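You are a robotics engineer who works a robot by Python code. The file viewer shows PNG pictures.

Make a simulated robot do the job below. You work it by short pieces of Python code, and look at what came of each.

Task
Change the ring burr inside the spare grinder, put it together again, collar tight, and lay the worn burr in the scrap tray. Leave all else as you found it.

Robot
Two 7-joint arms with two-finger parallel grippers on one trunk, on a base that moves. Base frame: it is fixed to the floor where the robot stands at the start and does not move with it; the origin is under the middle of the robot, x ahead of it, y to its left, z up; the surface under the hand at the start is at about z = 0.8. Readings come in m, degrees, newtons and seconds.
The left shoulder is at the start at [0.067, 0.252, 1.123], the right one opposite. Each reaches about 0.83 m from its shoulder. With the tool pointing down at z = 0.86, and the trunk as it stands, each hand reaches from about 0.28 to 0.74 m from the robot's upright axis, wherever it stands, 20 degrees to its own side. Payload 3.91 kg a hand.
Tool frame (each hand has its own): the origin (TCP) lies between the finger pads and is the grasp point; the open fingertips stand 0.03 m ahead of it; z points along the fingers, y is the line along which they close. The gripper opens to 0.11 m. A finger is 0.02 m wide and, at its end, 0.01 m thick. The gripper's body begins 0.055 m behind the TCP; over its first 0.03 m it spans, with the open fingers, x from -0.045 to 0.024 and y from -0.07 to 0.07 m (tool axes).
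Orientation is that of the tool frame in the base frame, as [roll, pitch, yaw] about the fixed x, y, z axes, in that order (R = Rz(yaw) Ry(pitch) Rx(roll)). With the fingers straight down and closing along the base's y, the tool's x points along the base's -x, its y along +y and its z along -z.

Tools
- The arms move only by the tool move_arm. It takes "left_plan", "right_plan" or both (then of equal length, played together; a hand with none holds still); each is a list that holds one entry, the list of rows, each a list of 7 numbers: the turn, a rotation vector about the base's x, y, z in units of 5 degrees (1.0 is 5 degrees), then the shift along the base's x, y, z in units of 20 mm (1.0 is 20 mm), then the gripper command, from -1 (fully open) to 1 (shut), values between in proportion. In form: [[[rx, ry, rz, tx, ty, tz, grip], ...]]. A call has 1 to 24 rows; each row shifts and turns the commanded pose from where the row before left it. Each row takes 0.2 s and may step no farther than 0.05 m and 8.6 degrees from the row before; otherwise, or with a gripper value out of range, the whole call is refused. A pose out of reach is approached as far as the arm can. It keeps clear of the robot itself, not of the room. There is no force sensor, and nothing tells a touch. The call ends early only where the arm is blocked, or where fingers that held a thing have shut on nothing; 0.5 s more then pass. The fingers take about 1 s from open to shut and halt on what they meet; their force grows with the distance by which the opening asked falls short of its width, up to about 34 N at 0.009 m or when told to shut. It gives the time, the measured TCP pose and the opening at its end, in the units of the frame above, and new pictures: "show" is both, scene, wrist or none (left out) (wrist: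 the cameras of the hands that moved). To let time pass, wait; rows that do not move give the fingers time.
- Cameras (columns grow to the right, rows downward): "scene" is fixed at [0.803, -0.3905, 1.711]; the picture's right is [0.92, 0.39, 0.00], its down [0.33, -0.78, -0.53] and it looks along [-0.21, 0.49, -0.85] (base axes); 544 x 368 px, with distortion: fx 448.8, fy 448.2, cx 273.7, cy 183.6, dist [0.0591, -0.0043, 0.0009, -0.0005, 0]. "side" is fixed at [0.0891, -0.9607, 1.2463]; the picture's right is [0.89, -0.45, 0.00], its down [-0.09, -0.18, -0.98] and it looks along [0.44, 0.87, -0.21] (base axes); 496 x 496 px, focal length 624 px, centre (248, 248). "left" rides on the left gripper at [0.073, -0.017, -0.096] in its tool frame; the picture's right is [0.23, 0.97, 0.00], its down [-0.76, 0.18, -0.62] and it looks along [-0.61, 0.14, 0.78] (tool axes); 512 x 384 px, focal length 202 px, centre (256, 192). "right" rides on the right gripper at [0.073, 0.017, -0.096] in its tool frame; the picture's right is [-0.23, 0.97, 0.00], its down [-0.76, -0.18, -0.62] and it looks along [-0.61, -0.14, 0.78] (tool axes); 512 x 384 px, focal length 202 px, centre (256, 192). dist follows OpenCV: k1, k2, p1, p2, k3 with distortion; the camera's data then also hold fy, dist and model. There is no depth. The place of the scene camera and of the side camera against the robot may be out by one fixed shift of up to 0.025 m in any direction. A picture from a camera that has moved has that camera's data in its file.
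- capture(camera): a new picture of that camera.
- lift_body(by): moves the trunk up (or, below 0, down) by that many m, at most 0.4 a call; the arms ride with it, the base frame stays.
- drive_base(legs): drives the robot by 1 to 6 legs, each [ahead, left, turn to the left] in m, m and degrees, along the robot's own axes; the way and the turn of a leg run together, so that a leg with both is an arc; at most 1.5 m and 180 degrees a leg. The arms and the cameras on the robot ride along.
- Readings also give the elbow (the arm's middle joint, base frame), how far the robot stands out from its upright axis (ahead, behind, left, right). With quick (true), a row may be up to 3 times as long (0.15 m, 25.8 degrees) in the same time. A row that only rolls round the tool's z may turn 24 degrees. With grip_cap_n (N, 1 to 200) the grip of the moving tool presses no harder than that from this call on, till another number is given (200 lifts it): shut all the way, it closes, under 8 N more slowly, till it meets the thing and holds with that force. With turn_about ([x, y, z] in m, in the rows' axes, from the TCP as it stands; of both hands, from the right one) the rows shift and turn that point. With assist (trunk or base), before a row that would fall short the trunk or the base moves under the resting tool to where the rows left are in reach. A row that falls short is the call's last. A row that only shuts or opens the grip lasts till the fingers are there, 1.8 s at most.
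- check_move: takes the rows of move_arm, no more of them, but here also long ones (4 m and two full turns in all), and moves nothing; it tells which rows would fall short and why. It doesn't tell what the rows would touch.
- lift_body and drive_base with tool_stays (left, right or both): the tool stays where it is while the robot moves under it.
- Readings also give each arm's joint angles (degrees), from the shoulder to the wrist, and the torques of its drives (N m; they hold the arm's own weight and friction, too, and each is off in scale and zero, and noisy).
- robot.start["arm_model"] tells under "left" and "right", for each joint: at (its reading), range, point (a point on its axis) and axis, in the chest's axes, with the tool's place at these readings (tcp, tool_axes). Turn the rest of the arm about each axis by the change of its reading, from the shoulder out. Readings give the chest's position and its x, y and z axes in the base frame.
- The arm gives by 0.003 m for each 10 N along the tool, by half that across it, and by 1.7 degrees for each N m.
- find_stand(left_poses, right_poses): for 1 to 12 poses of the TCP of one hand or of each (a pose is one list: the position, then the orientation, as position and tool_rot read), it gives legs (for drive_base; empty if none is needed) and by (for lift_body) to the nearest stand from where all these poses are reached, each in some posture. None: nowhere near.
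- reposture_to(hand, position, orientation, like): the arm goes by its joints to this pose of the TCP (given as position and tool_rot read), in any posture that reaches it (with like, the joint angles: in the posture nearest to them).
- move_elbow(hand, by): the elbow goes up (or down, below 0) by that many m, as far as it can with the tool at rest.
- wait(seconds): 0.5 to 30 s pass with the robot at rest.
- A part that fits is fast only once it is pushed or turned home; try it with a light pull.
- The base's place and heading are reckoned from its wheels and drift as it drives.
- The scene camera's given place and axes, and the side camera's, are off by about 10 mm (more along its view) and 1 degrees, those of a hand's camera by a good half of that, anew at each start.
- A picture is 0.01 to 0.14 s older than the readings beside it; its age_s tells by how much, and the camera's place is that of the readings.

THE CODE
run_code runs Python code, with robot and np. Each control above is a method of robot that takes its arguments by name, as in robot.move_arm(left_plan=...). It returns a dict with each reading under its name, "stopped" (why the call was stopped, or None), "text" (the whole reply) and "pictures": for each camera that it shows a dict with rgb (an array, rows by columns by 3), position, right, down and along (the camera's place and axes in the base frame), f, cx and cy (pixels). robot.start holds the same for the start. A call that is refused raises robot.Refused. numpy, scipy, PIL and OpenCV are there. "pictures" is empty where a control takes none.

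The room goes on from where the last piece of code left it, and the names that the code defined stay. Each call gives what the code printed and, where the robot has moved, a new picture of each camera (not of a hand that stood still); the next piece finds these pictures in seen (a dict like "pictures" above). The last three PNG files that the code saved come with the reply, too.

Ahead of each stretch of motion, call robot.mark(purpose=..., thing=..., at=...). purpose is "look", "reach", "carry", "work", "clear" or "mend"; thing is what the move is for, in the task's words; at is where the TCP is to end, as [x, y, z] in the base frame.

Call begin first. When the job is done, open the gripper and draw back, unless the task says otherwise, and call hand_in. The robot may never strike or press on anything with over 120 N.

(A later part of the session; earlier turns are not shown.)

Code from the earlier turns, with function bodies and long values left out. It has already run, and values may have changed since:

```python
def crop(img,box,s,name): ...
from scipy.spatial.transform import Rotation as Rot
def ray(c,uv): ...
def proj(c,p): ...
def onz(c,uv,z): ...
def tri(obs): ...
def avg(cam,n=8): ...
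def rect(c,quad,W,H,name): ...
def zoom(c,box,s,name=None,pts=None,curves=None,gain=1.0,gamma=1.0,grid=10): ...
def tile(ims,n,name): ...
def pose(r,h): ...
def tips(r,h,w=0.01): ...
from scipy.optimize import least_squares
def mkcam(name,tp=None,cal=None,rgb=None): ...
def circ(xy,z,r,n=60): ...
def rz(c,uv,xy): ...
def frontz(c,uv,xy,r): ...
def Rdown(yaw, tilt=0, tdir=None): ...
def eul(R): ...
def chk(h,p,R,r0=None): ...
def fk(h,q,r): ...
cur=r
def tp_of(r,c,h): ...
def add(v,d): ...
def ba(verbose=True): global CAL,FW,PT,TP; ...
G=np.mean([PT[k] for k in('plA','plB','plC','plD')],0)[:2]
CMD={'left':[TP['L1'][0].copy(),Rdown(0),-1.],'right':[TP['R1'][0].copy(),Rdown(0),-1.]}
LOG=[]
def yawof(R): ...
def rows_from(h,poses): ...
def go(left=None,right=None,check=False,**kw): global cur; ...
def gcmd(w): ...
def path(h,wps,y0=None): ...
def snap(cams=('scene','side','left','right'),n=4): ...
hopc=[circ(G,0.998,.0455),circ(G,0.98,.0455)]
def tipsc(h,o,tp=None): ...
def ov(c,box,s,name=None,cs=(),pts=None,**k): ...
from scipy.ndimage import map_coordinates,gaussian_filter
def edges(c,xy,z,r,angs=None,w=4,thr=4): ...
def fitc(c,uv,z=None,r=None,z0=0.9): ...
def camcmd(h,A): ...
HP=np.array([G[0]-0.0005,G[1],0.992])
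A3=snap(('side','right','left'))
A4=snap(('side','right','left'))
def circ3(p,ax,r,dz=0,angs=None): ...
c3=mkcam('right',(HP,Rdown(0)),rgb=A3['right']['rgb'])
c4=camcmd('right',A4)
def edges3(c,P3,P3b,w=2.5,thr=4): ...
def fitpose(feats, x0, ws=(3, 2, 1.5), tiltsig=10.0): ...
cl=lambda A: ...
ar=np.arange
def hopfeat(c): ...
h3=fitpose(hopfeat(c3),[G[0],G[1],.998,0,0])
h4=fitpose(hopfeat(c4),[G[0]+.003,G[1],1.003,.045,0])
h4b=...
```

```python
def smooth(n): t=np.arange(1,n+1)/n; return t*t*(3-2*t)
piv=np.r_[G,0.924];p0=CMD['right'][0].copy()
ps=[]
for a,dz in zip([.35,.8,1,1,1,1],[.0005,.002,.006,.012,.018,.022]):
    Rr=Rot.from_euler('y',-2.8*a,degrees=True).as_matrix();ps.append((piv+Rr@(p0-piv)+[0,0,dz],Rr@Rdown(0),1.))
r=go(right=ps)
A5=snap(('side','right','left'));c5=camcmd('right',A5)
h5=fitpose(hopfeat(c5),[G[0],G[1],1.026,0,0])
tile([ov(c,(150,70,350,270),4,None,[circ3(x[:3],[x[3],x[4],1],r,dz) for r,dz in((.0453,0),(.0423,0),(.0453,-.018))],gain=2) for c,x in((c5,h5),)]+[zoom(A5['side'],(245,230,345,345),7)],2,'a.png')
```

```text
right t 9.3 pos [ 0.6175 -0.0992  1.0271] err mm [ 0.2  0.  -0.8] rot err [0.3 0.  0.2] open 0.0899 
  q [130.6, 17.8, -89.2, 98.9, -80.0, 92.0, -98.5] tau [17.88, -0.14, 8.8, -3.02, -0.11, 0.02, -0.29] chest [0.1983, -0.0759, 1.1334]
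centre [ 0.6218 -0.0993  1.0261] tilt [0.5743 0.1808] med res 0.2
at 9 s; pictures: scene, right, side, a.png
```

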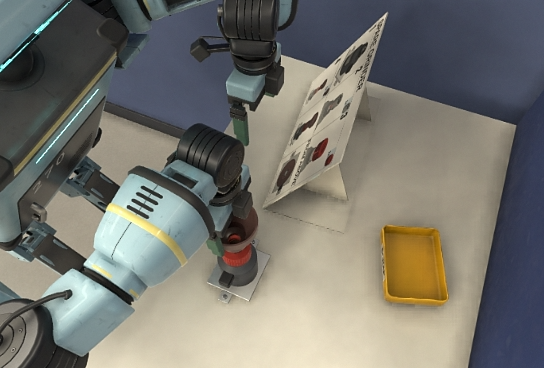

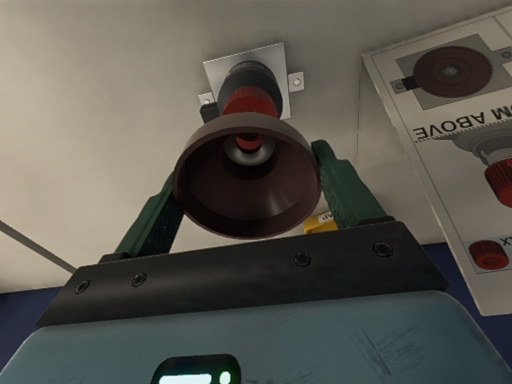

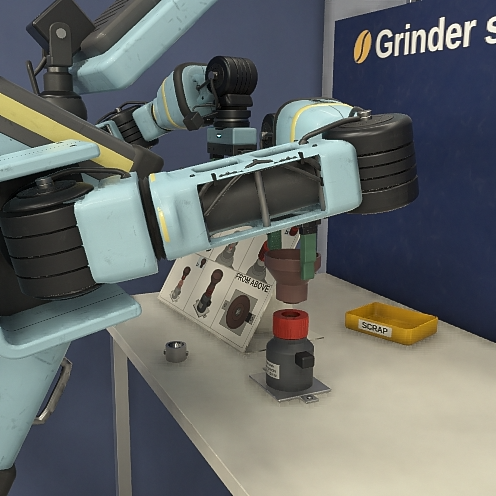

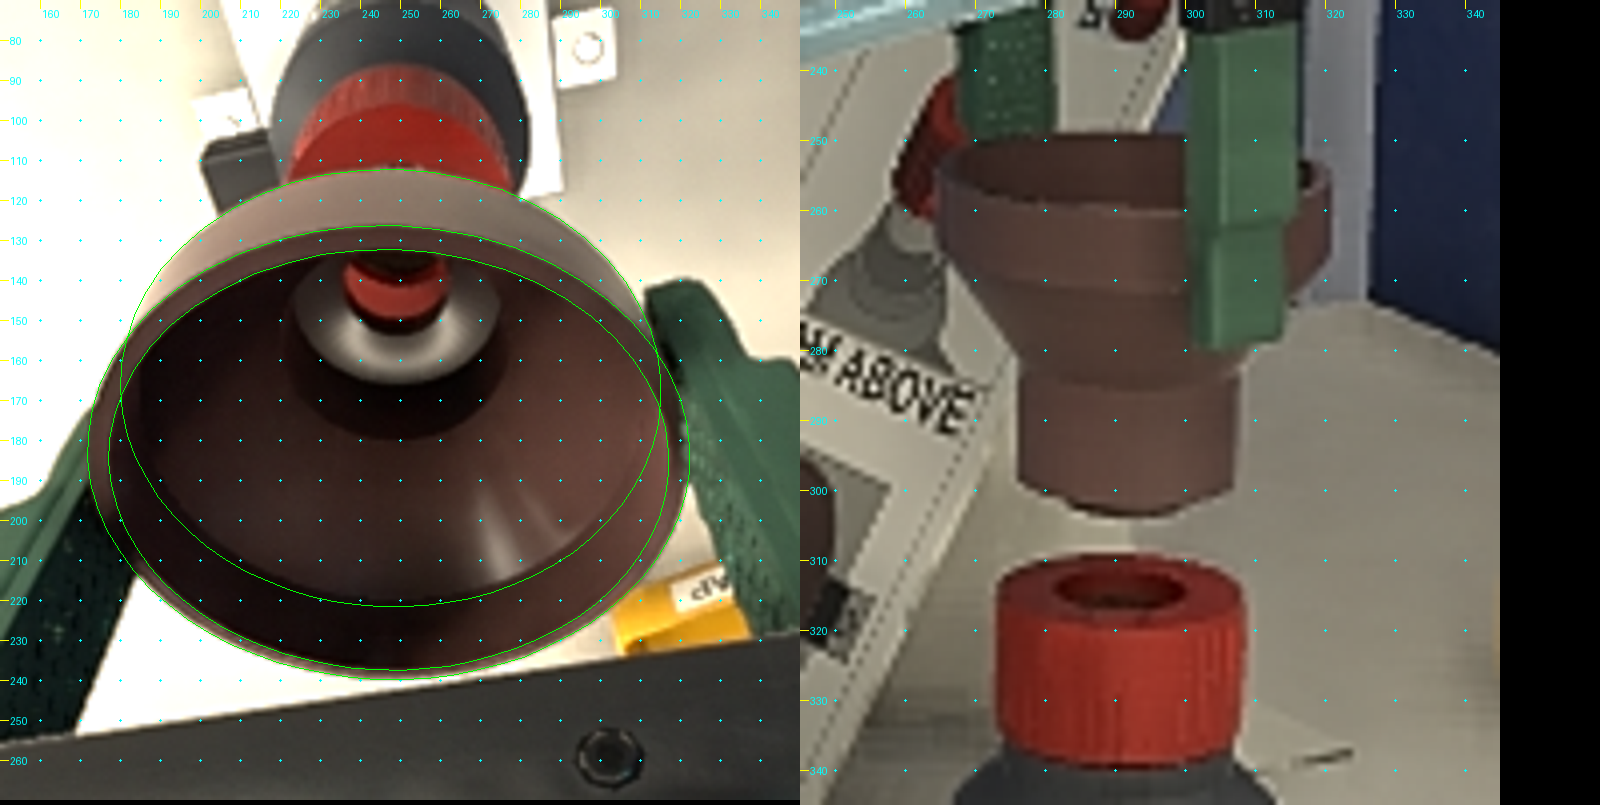

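```python
HOV=[CMD['right'][0].copy(),CMD['right'][1].copy()]
PARK=np.array([0.60,-0.37,1.125])
pr=[(p,HOV[1],1.) for p,_,_ in path('right',[(3,[0.615,-0.15,1.06],0,1),(11,PARK,0,1),(13,PARK,0,1)])]
pl=path('left',[(1,CMD['left'][0],0,-1),(10,[G[0]-.001,G[1]+0.004,1.0],-53,gcmd(.087)),(13,[G[0],G[1],0.968],-55,gcmd(.085))])
go(left=pl,right=pr,check=True)
robot.mark(purpose="reach",thing="collar (the right hand holds the hopper aside)",at=[float(G[0]),float(G[1]),0.92])
r=go(left=pl,right=pr)
A6=snap();c6=camcmd('left',A6)
def colfeat(c,yaw): return [(c,.030,0,yaw+ar(-100,100,5)),(c,.016,0,yaw+ar(100,260,5)),(c,.030,-.034,yaw+ar(135,225,5))]
k6=fitpose(colfeat(c6,-55),[G[0],G[1],.924,0,0],tiltsig=.05)
ov(c6,(150,30,380,200),5,'a.png',[circ3(k6[:3],[0,0,1],r_,dz) for r_,dz in((.03,0),(.016,0),(.03,-.034))],np.array(list(PT.values())))
```

```text
every row is in reach
left t 12.3 pos [ 0.6233 -0.0988  0.9688] err mm [1.5 0.4 0.8] rot err [0.1 0.1 0.3] open 0.0869 
  q [121.7, 9.0, -88.5, 90.9, -86.3, 92.1, -152.8] tau [19.24, -0.73, 9.47, -0.62, -0.14, -0.03, -0.04] chest [0.2001, -0.075, 1.1325]
right t 12.3 pos [ 0.6    -0.3715  1.1238] err mm [ 0.  -1.5 -1.2] rot err [0.3 0.  0.2] open 0.0899 
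  q [139.6, 57.7, -83.0, 108.8, -72.3, 107.8, -125.3] tau [13.8, -4.17, 7.6, -3.31, -0.11, -0.09, -0.24] chest [0.2001, -0.075, 1.1325]
centre [ 0.6227 -0.1011  0.9195] tilt [ 0.0012 -0.0004] med res 0.1
at 12 s; pictures: scene, right, left, side, a.png
```

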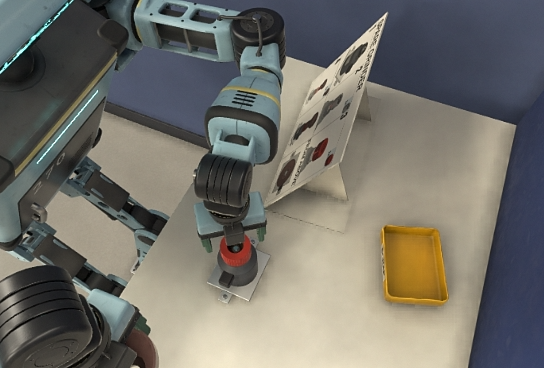

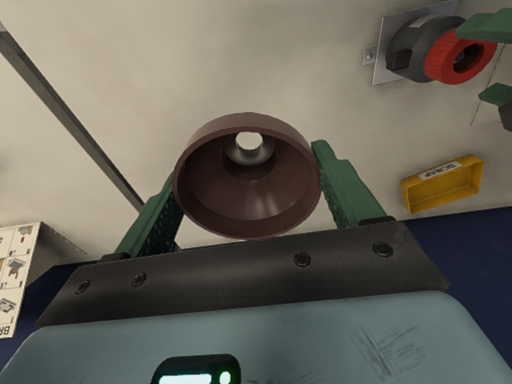

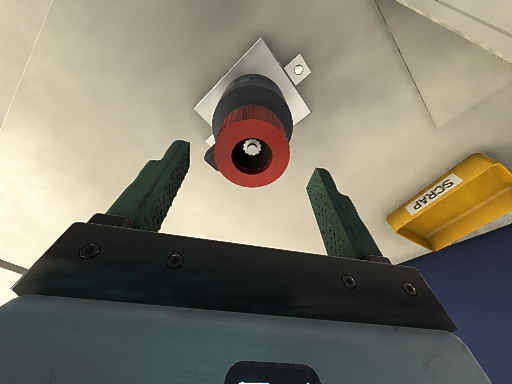

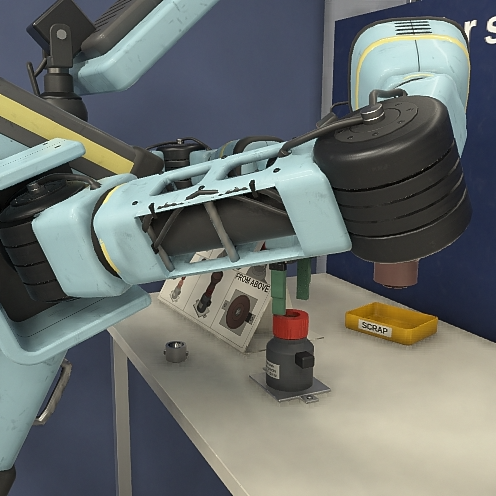

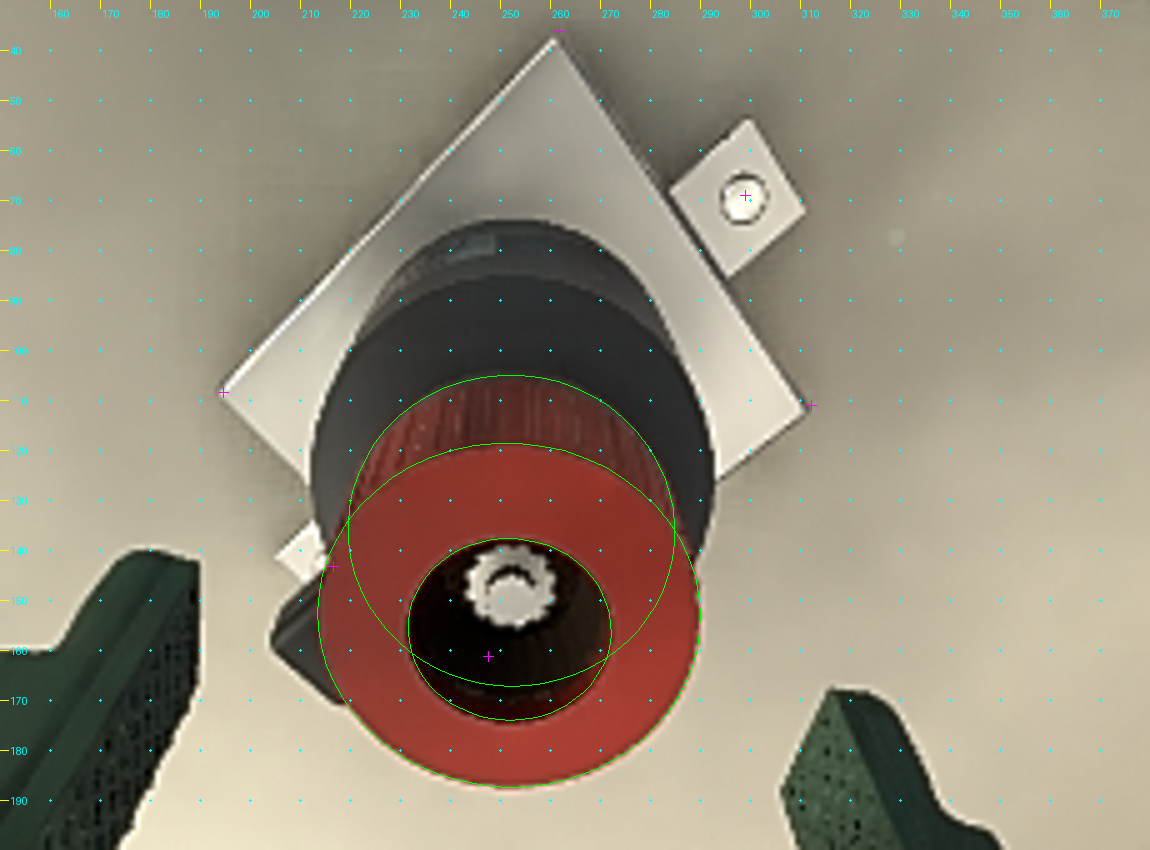

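```python
CP=np.array([G[0],G[1],0.918])
r=go(left=path('left',[(4,CP,-68,gcmd(.078))])+[(CP,Rdown(-68),1.0)])
A7=snap();c7=camcmd('left',A7)
robot.mark(purpose="work",thing="collar: unscrew it",at=[float(G[0]),float(G[1]),0.925])
r=go(left=[(CP,Rdown(y),1.) for y in(-62,-52,-38,-20,0,22)])
A8=snap();c8=camcmd('left',A8)
tile([zoom(A['left'],(180,110,330,240),5) for A in(A7,A8)]+[zoom(A['side'],(255,295,330,360),10) for A in(A7,A8)],2,'a.png')
```

```text
left t 14.2 pos [ 0.6214 -0.0999  0.9195] err mm [-0.4 -0.7  1.5] rot err [-0.   0.1  0.3] open 0.0568 
  q [117.3, 9.1, -91.5, 91.4, -90.7, 88.4, -165.6] tau [19.17, -0.77, 8.93, -0.18, -0.26, 0.07, 0.05] chest [0.2001, -0.075, 1.1325]
left t 15.9 pos [ 0.6217 -0.0995  0.9185] err mm [-0.1 -0.3  0.5] rot err [0.  0.  0.4] open 0.0568 
  q [117.3, 9.1, -91.3, 91.4, -90.8, 88.6, -75.4] tau [17.61, -0.26, 7.5, 0.19, -0.35, -0.05, 0.03] chest [0.1999, -0.0751, 1.1326]
at 16 s; pictures: scene, left, side, a.png
```

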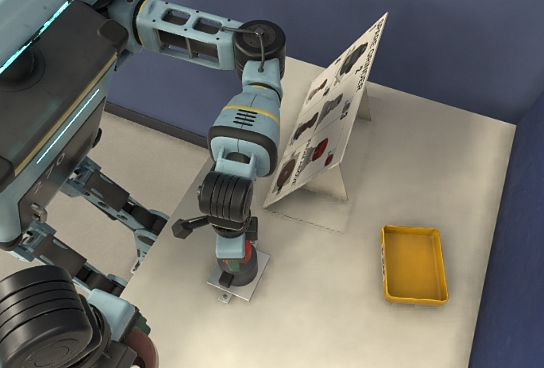

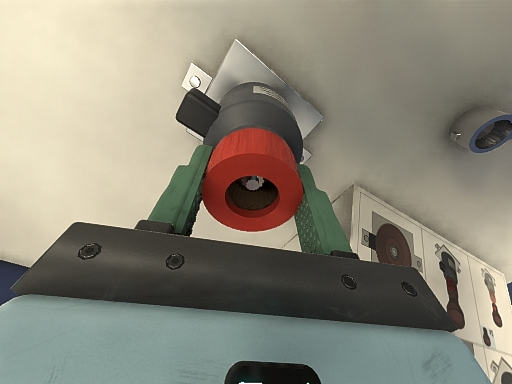

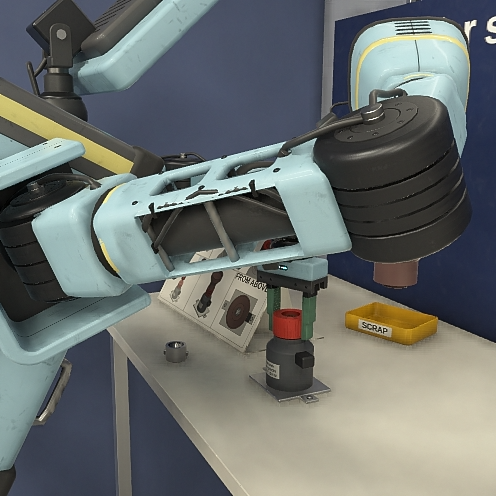

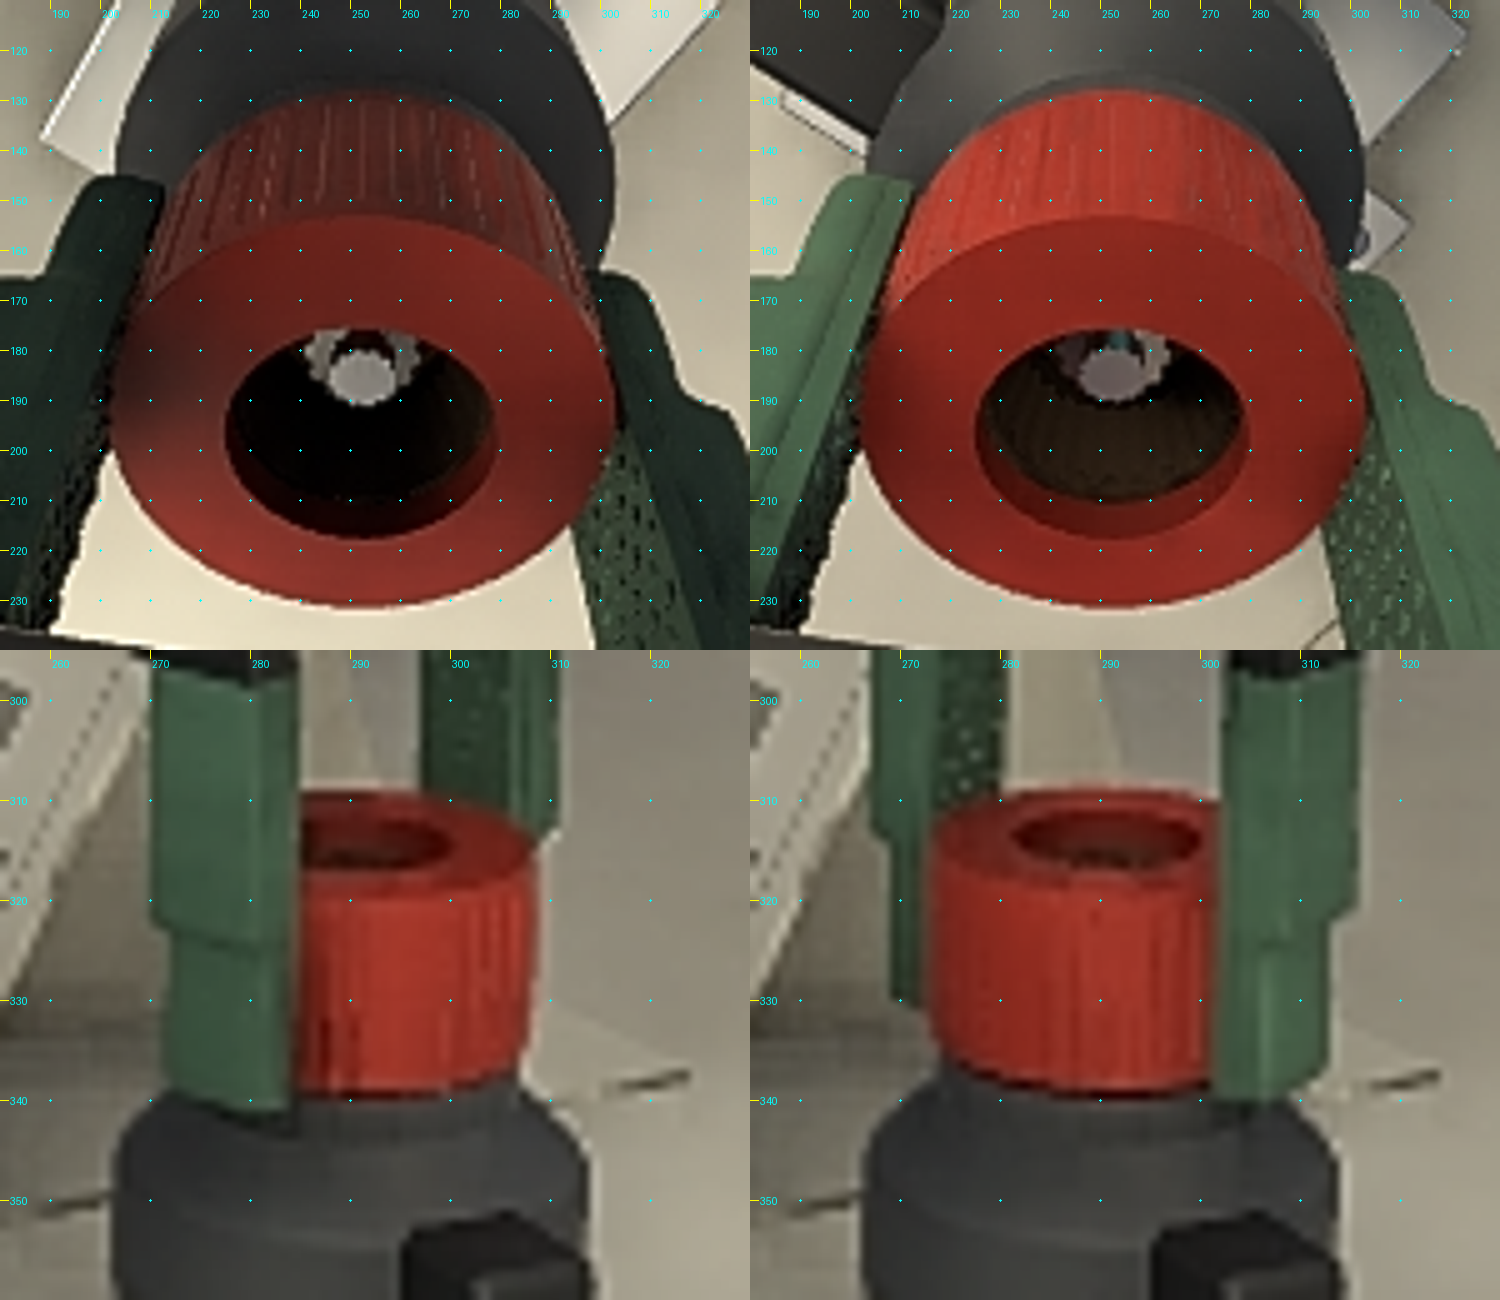

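```python
def force(h,r,ref):
    p,R,pts,axs=fk(h,r[h+'_joint angles'],r)
    J=np.cross(axs,p-pts)
    d=np.array(r[h+'_joint torques'])-np.array(ref[h+'_joint torques'])
    w=np.array([1,1,1,1,4,4,4.])
    F=np.linalg.lstsq((J*w[:,None])[:4],(d*w)[:4],rcond=None)[0]
    return 'F by hand',np.round(F,1),'Mz',round(d[6],2),'fk',fk(h,r[h+'_joint angles'],REFC)[0]
REFC=LOG[-1][3];REF7=LOG[-2][3]
print(force('left',REF7,REF7),force('left',cur,REF7))
ys=np.r_[32,np.linspace(50,248,11),260]
ps=[(CP+[0,0,(y+68)/360*0.004+0.0012*min(1,(y-22)/60)],Rdown(y),1.) for y in ys]
try: r=go(left=ps)
except robot.Refused as e: print('refused',e)
print(force('left',cur,REF7))
A9=snap();c9=camcmd('left',A9)
tile([zoom(A['left'],(180,110,330,240),5) for A in(A8,A9)]+[zoom(A['side'],(255,295,330,360),10) for A in(A8,A9)],2,'a.png')
```

```text
('F by hand', array([0., 0., 0.]), 'Mz', np.float64(0.0), 'fk', array([ 0.6217, -0.0994,  0.9196])) ('F by hand', array([-1.8,  2.4, -2.8]), 'Mz', np.float64(-0.02), 'fk', array([ 0.6221, -0.0993,  0.9207]))
left t 18.8 pos [ 0.6219 -0.1004  0.922 ] err mm [ 0.1 -1.2 -0.8] rot err [0.  0.2 0.2] open 0.0568 
  q [118.0, 9.1, -91.7, 91.5, -90.1, 88.3, 162.5] tau [19.23, -0.61, 10.56, -0.33, -0.19, -0.25, -0.02] chest [0.2003, -0.0751, 1.1322]
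('F by hand', array([ 0.8, -1.2,  1.5]), 'Mz', np.float64(-0.07), 'fk', array([ 0.6215, -0.0994,  0.9233]))
at 19 s; pictures: scene, left, side, a.png
```

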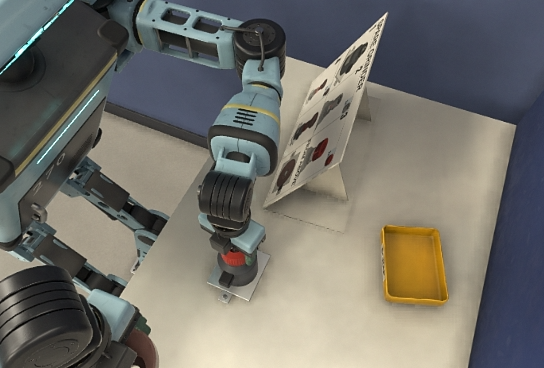

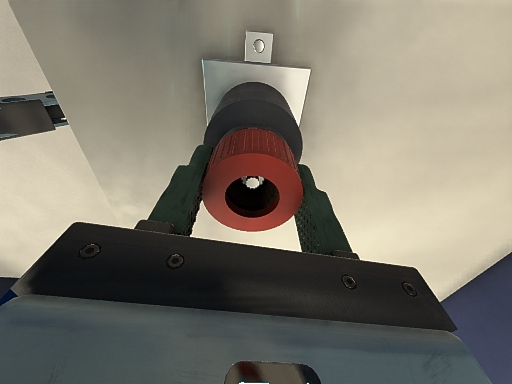

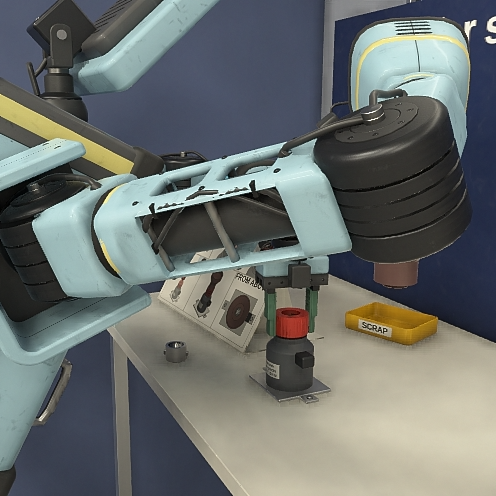

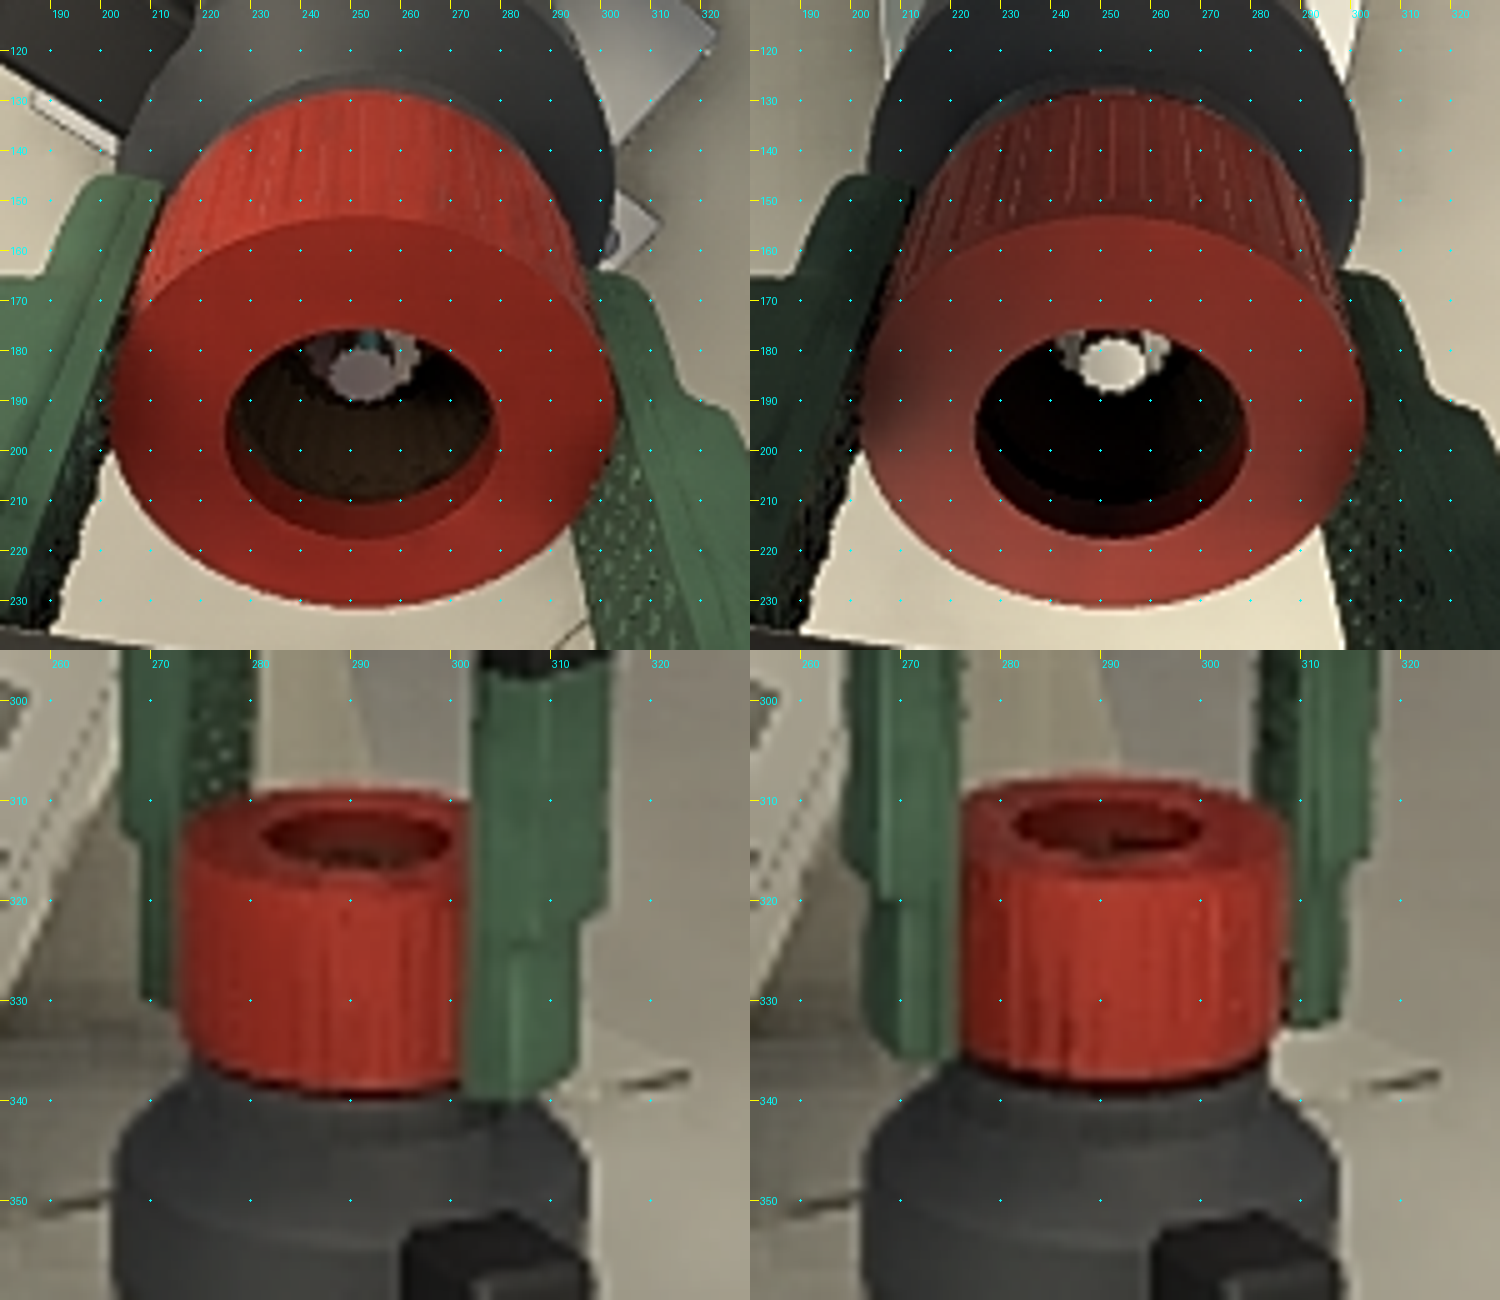

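```python
p=CMD['left'][0].copy()
r=go(left=[(p+[0,0,.0015],Rdown(263),1.),(p+[0,0,.003],Rdown(265),1.)])
print(force('left',cur,REF7))
```

```text
left t 19.4 pos [ 0.6219 -0.1004  0.922 ] err mm [ 0.1 -1.2 -3.8] rot err [0.  0.1 0.1] open 0.0568 
  q [118.0, 9.1, -91.6, 91.5, -90.1, 88.4, 167.3] tau [23.12, 0.14, 12.85, 0.21, -0.28, -0.02, 0.13] chest [0.1996, -0.0762, 1.1322]
('F by hand', array([-2. ,  3. , 11.9]), 'Mz', np.float64(0.08), 'fk', array([ 0.6216, -0.0994,  0.9239]))
at 19 s; pictures: scene, left, side
```

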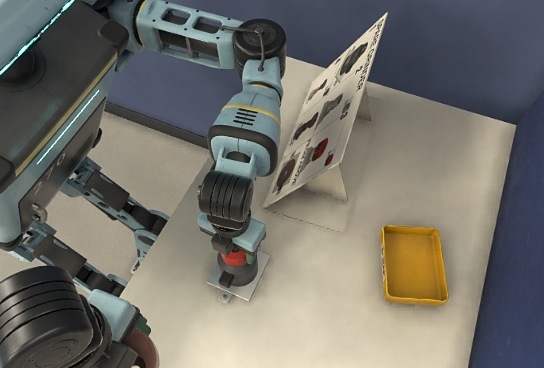

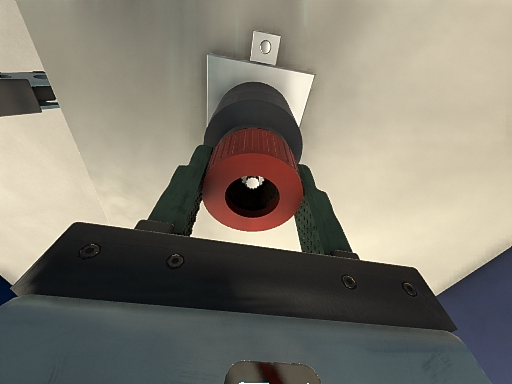

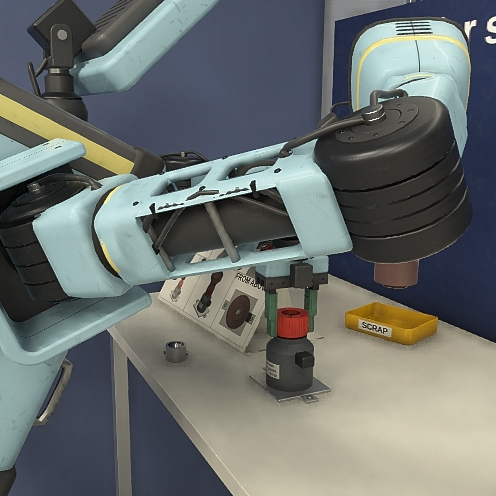

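```python
CP2=CP+[0,0,333/360*0.004]
go_=gcmd(.074)
ys=np.r_[255,np.linspace(235,-58,14),-68]
r=go(left=[(CP2,Rdown(265),1.),(CP2,Rdown(265),go_)]+[(CP2,Rdown(y),go_) for y in ys]+[(CP2,Rdown(-68),1.)])
REF10=LOG[-1][3];print(force('left',cur,REF7))
A10=snap()
y=-68
for seg in range(4):
    ys=y+np.array([14,35,57,72,82]); 
    r=go(left=[(CP2+[0,0,(v+68)/360*0.004+0.0025*min(1,(v+68)/50)],Rdown(v),1.) for v in ys]);y=ys[-1]
    f=force('left',cur,REF10);lag=CMD['left'][0][2]+0.0016-f[-1][2];print(y,f,'lag',lag)
    if lag<0.0011 and f[1][2]<3.5: break
A11=snap()
tile([zoom(A['left'],(180,110,330,240),5) for A in(A10,A11)]+[zoom(A['side'],(255,295,330,360),10) for A in(A10,A11)],2,'a.png')
```

```text
left t 24.5 pos [ 0.6221 -0.1008  0.9221] err mm [ 0.3 -1.6  0.4] rot err [-0.  0.  0.] open 0.0572 
  q [117.9, 9.0, -92.0, 91.2, -89.9, 88.0, -165.9] tau [18.51, -0.22, 9.15, 0.05, -0.16, -0.05, 0.01] chest [0.1994, -0.0754, 1.1339]
('F by hand', array([-1.1,  1.5,  0. ]), 'Mz', np.float64(-0.04), 'fk', array([ 0.6216, -0.0998,  0.9208]))
left t 25.9 pos [ 0.623 -0.1    0.922] err mm [ 1.2 -0.8 -3.1] rot err [-0.1 -0.1  0.1] open 0.0572 
  q [117.3, 9.2, -91.1, 91.5, -90.6, 88.7, -83.8] tau [20.72, 0.28, 11.65, -0.43, -0.23, -0.05, 0.1] chest [0.1997, -0.0755, 1.1339]
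14 ('F by hand', array([ 1.7, -0.5,  5.6]), 'Mz', np.float64(0.09), 'fk', array([ 0.6214, -0.0992,  0.9219])) lag 0.00479704378626189
left t 27.3 pos [ 0.6204 -0.0998  0.9232] err mm [-1.4 -0.6 -2.8] rot err [ 0.  -0.1  0.3] open 0.0572 
  q [117.8, 9.2, -91.3, 91.7, -90.4, 88.6, -1.4] tau [23.12, 0.14, 12.58, -1.21, -0.37, 0.0, 0.09] chest [0.2003, -0.0762, 1.1326]
96 ('F by hand', array([ 4.7, -2.1,  8.9]), 'Mz', np.float64(0.08), 'fk', array([ 0.6214, -0.0991,  0.9243])) lag 0.0033583821427004557
left t 28.7 pos [ 0.6221 -0.0998  0.9238] err mm [ 0.3 -0.6 -3.1] rot err [ 0.2 -0.   0.4] open 0.0572 
  q [118.1, 9.0, -91.6, 91.4, -89.9, 88.6, 80.6] tau [22.33, 0.24, 12.0, -1.91, -0.87, -0.37, 0.06] chest [0.1998, -0.0759, 1.1324]
178 ('F by hand', array([ 7.3, -3.8,  5.8]), 'Mz', np.float64(0.05), 'fk', array([ 0.6212, -0.0994,  0.9246])) lag 0.003923430563312791
left t 30.1 pos [ 0.6223 -0.1001  0.9249] err mm [ 0.5 -0.9 -2.9] rot err [0.  0.2 0.3] open 0.0572 
  q [119.3, 9.0, -93.0, 91.3, -88.6, 87.3, 162.4] tau [23.77, 1.19, 12.55, -0.97, -0.63, 0.15, 0.07] chest [0.2001, -0.0764, 1.1324]
260 ('F by hand', array([ 2.6,  1.7, 11.4]), 'Mz', np.float64(0.06), 'fk', array([ 0.6215, -0.0992,  0.9248])) lag 0.004608914743031711
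at 30 s; pictures: scene, left, side, a.png
```

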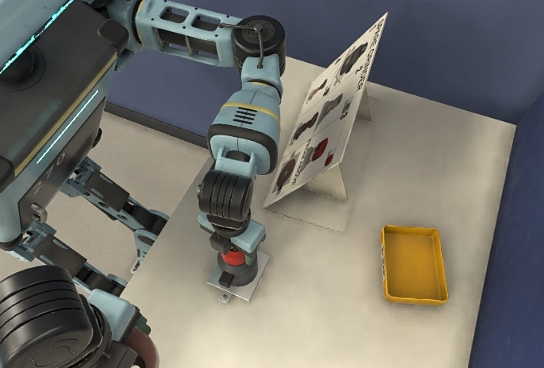

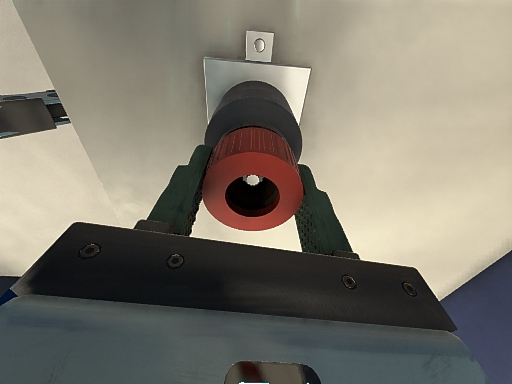

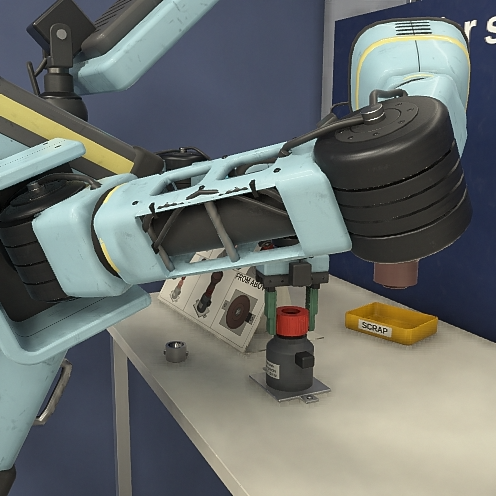

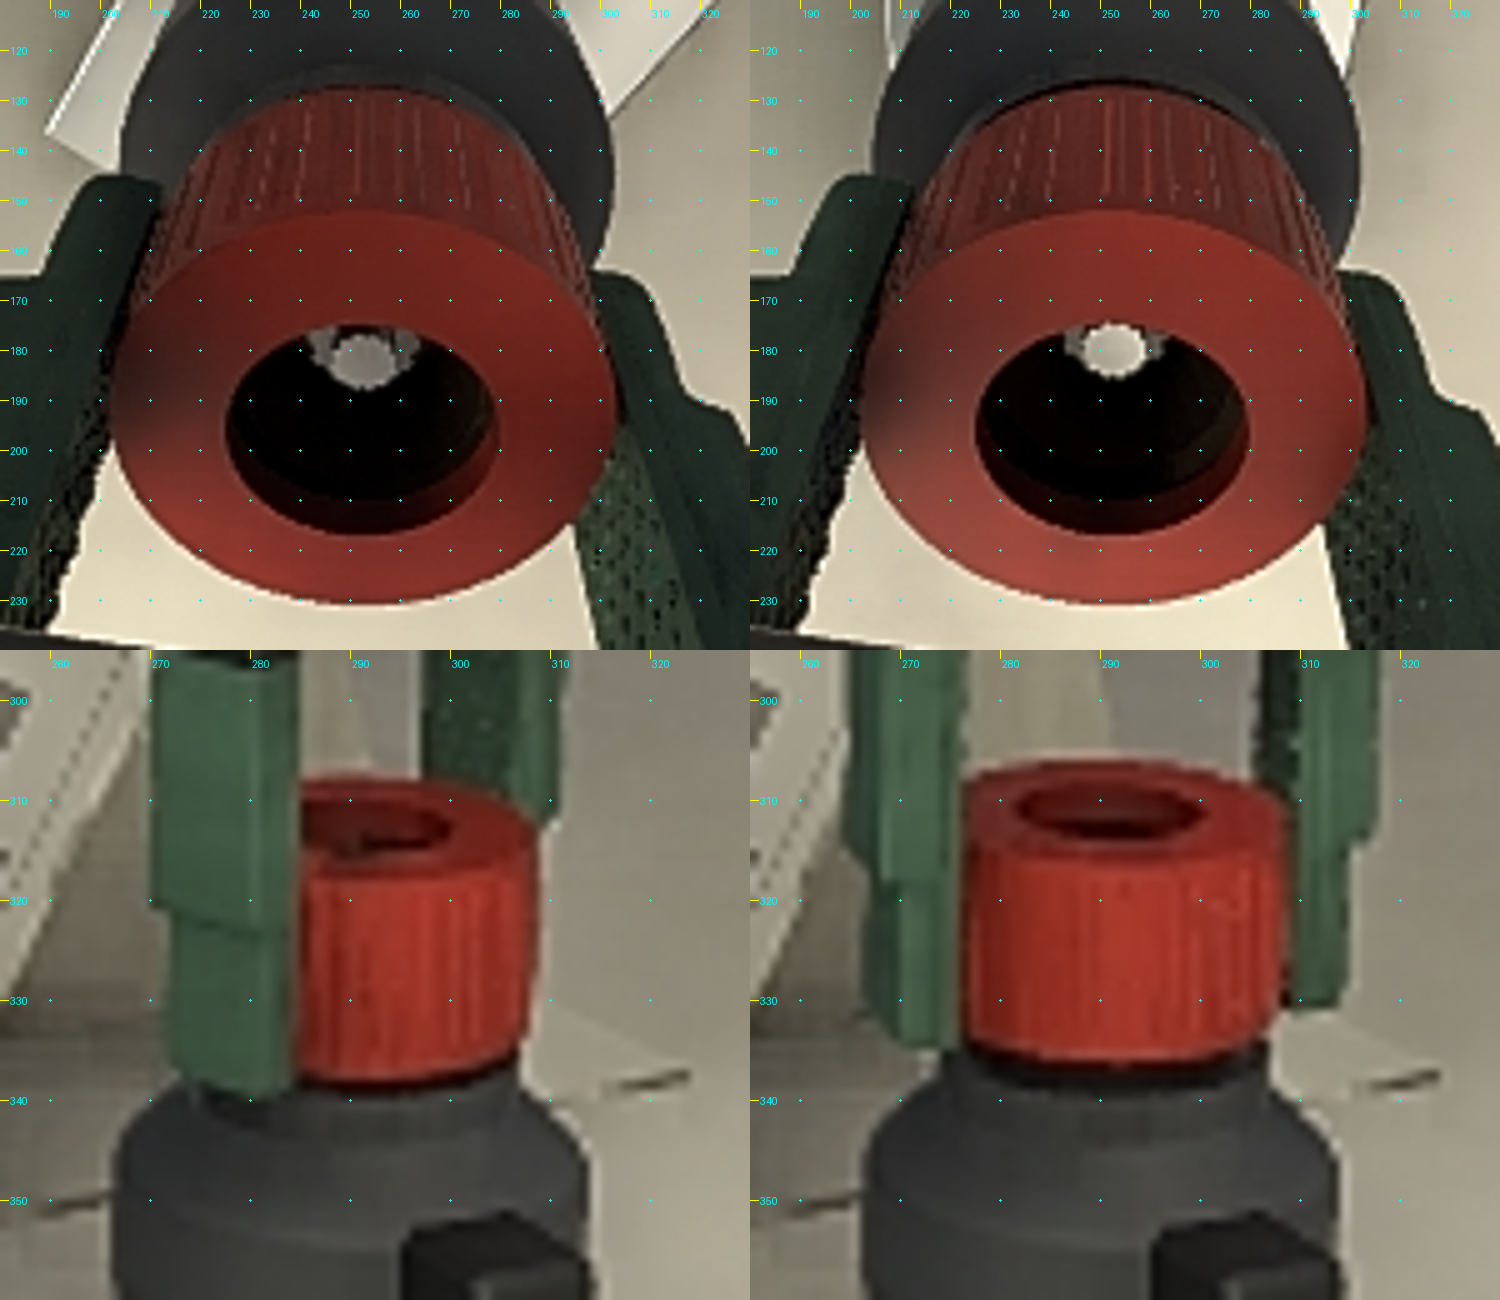

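```python
def colz(A,z0):
    c=A['side'];a=ar(205,275,4);e=edges(c,G,z0-.034,.0295,a,w=2)
    zb=np.median([frontz(c,q,G,.0295) for q in e]); e=edges(c,G,z0,.0295,a,w=2)
    return zb,np.median([frontz(c,q,G,.0295) for q in e])
for A,z in((A6,.924),(A8,.925),(A9,.927),(A10,.927),(A11,.9295)): print(colz(A,z))
CP3=CP+[0,0,661/360*0.003]
ys=np.r_[250,np.linspace(231,-58,14),-68]
r=go(left=[(CP3+[0,0,.001],Rdown(260),1.),(CP3+[0,0,.001],Rdown(260),go_)]+[(CP3,Rdown(y),go_) for y in ys]+[(CP3,Rdown(-68),1.)])
REF12=LOG[-1][3];print(force('left',cur,REF7))
A12=snap()
y=-68
for seg in range(4):
    ys=y+np.array([14,35,57,72,82]); 
    r=go(left=[(CP3+[0,0,(v+68)/360*0.003+0.003*min(1,(v+68)/50)],Rdown(v),1.) for v in ys]);y=ys[-1]
    f=force('left',cur,REF7);lag=CMD['left'][0][2]-cur['left_position'][2];print(y,f,'lag',lag)
    if f[1][2]<3.5 or lag<0.0012: break
A13=snap()
print(colz(A13,.932))
tile([zoom(A['left'],(180,110,330,240),5) for A in(A12,A13)]+[zoom(A['side'],(255,295,330,360),10) for A in(A12,A13)],2,'a.png')
```

```text
(np.float64(0.891), np.float64(0.9238))
(np.float64(0.89125), np.float64(0.9248))
(np.float64(0.893), np.float64(0.9266))
(np.float64(0.893), np.float64(0.9265))
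(np.float64(0.8958), np.float64(0.92925))
left t 35.2 pos [ 0.6205 -0.0991  0.9228] err mm [-1.3  0.1 -0.7] rot err [-0.2  0.1  0.1] open 0.0575 
  q [117.6, 9.1, -91.3, 91.2, -90.2, 88.6, -166.1] tau [18.98, 0.93, 9.6, -1.46, -0.57, 0.12, -0.09] chest [0.1993, -0.077, 1.1338]
('F by hand', array([ 4.1,  0.4, -0.7]), 'Mz', np.float64(-0.14), 'fk', array([ 0.6222, -0.0994,  0.9228]))
left t 36.6 pos [ 0.6233 -0.0992  0.9283] err mm [1.5 0.  1.1] rot err [-0.2 -0.   0.1] open 0.0575 
  q [118.4, 9.0, -91.3, 91.2, -89.7, 88.7, -83.8] tau [19.31, -0.45, 9.19, 0.13, -0.17, -0.22, -0.01] chest [0.1983, -0.0763, 1.1327]
14 ('F by hand', array([-1.4,  1.6,  1.3]), 'Mz', np.float64(-0.06), 'fk', array([ 0.6228, -0.0999,  0.9285])) lag -0.0011083333333332668
(np.float64(0.8997), np.float64(0.9335))
at 37 s; pictures: scene, left, side, a.png
```

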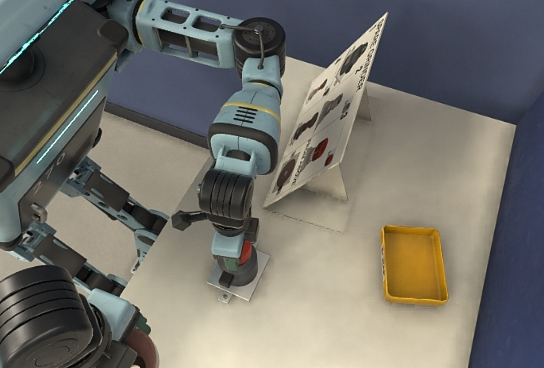

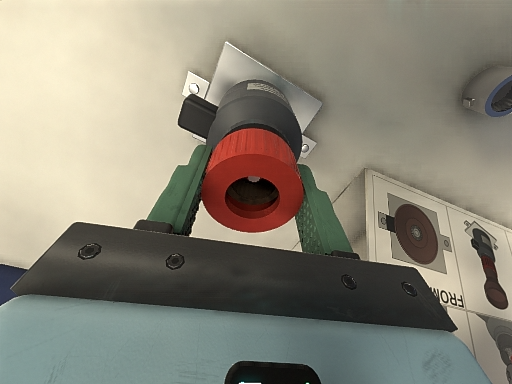

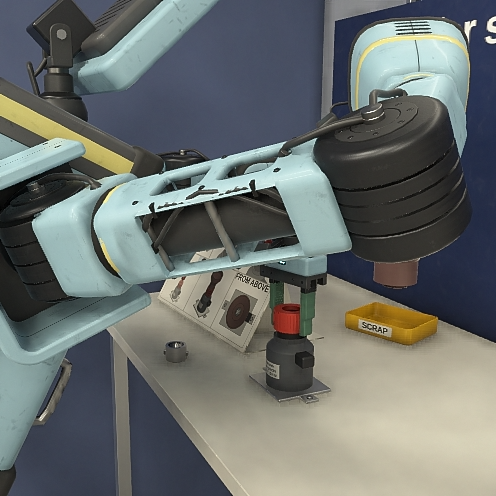

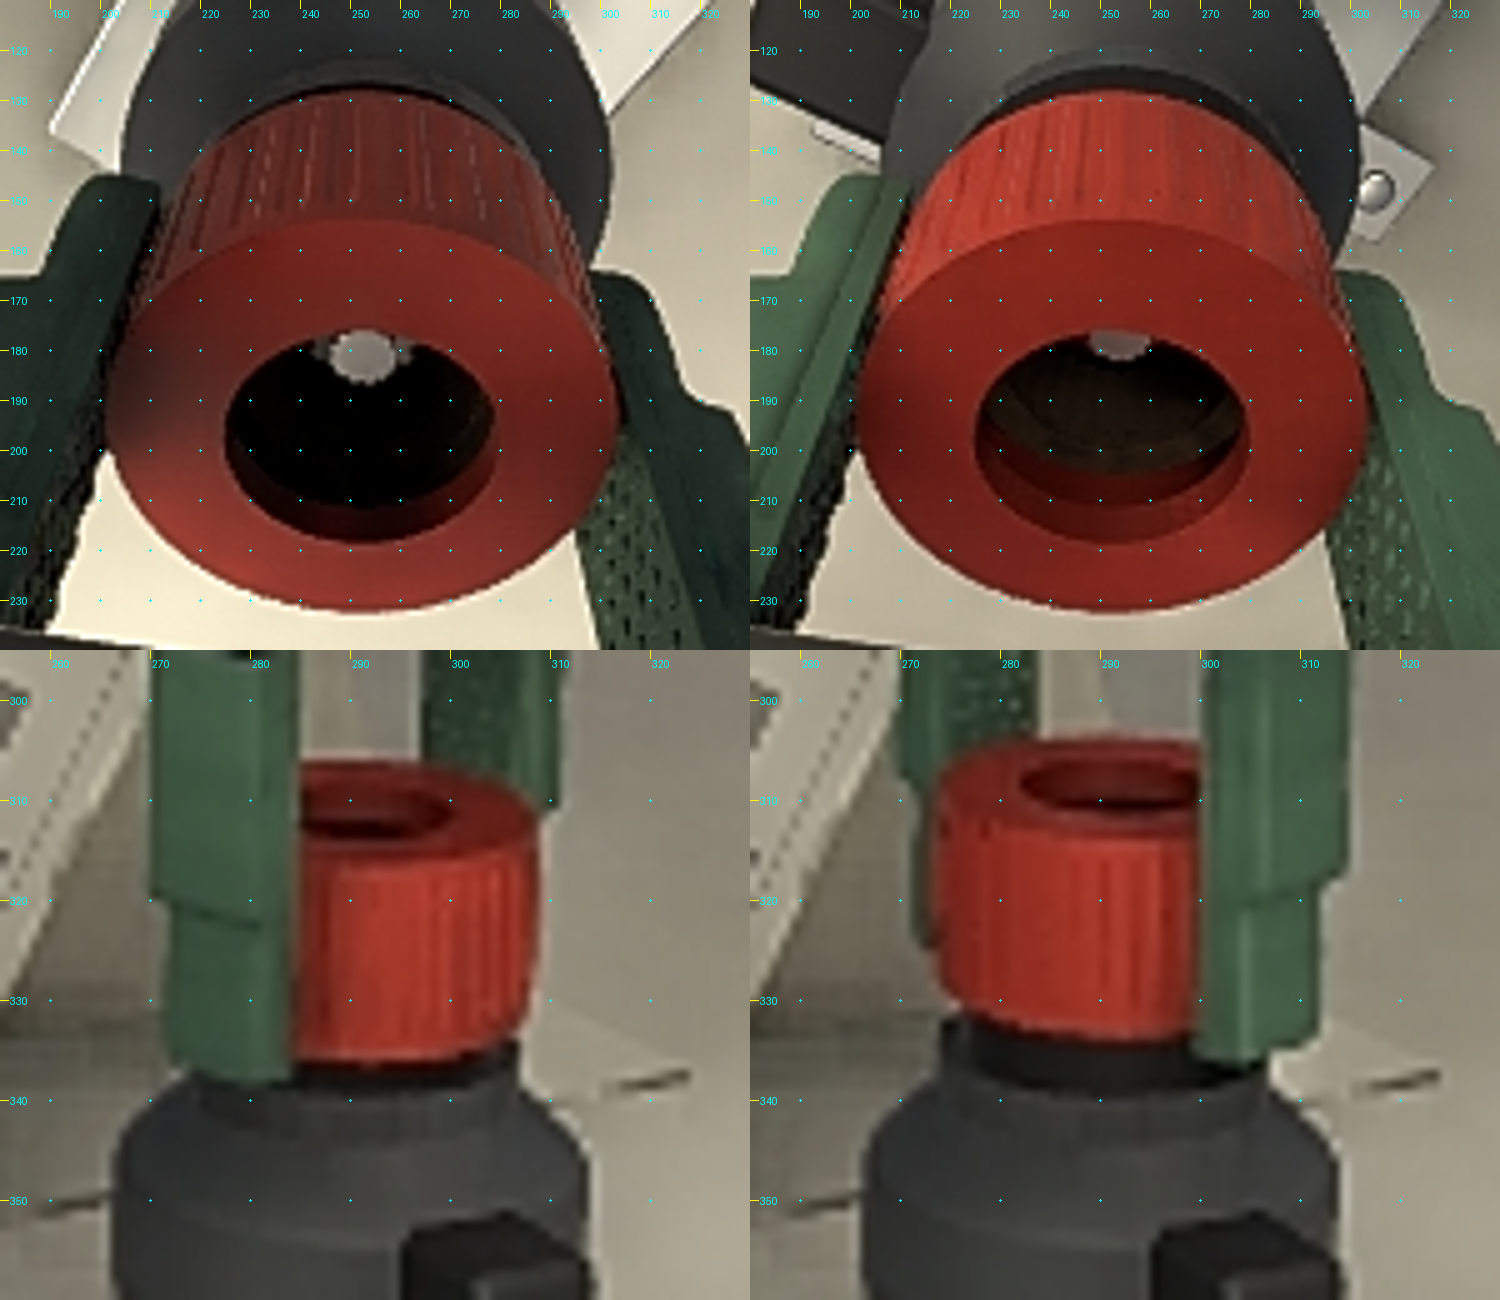

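```python
KS=np.array([0.503,-0.025,0.8295])
pl=path('left',[(4,[G[0],G[1],0.957],14,1),(6,[G[0]-.012,G[1]+.008,0.968],12,1),(11,[KS[0]+.008,KS[1]-.005,0.93],3,1),(15,KS+[0,0,.018],0,1),(18,KS,0,1)])
go(left=pl,check=True)
robot.mark(purpose="carry",thing="collar: set it aside on the table",at=KS.tolist())
r=go(left=pl);print(force('left',cur,REF7))
A14=snap()
tile([zoom(A14['side'],(255,295,330,360),10),zoom(A14['scene'],(210,230,265,285),12),zoom(A14['right'],(410,15,490,95),8,gain=1.8),zoom(A14['side'],(175,335,250,400),10)],2,'a.png')
```

```text
every row is in reach
left t 40.4 pos [ 0.5031 -0.0249  0.8303] err mm [0.1 0.1 0.8] rot err [0.1 0.1 0.5] open 0.0575 
  q [109.3, 22.7, -101.3, 121.5, -104.3, 81.8, -79.1] tau [15.8, -0.92, 9.58, 1.92, -0.09, -0.17, 0.01] chest [0.1996, -0.0765, 1.1333]
('F by hand', array([-6.3,  0. , -0.1]), 'Mz', np.float64(-0.04), 'fk', array([ 0.5028, -0.0243,  0.8285]))
at 40 s; pictures: scene, left, side, a.png
```

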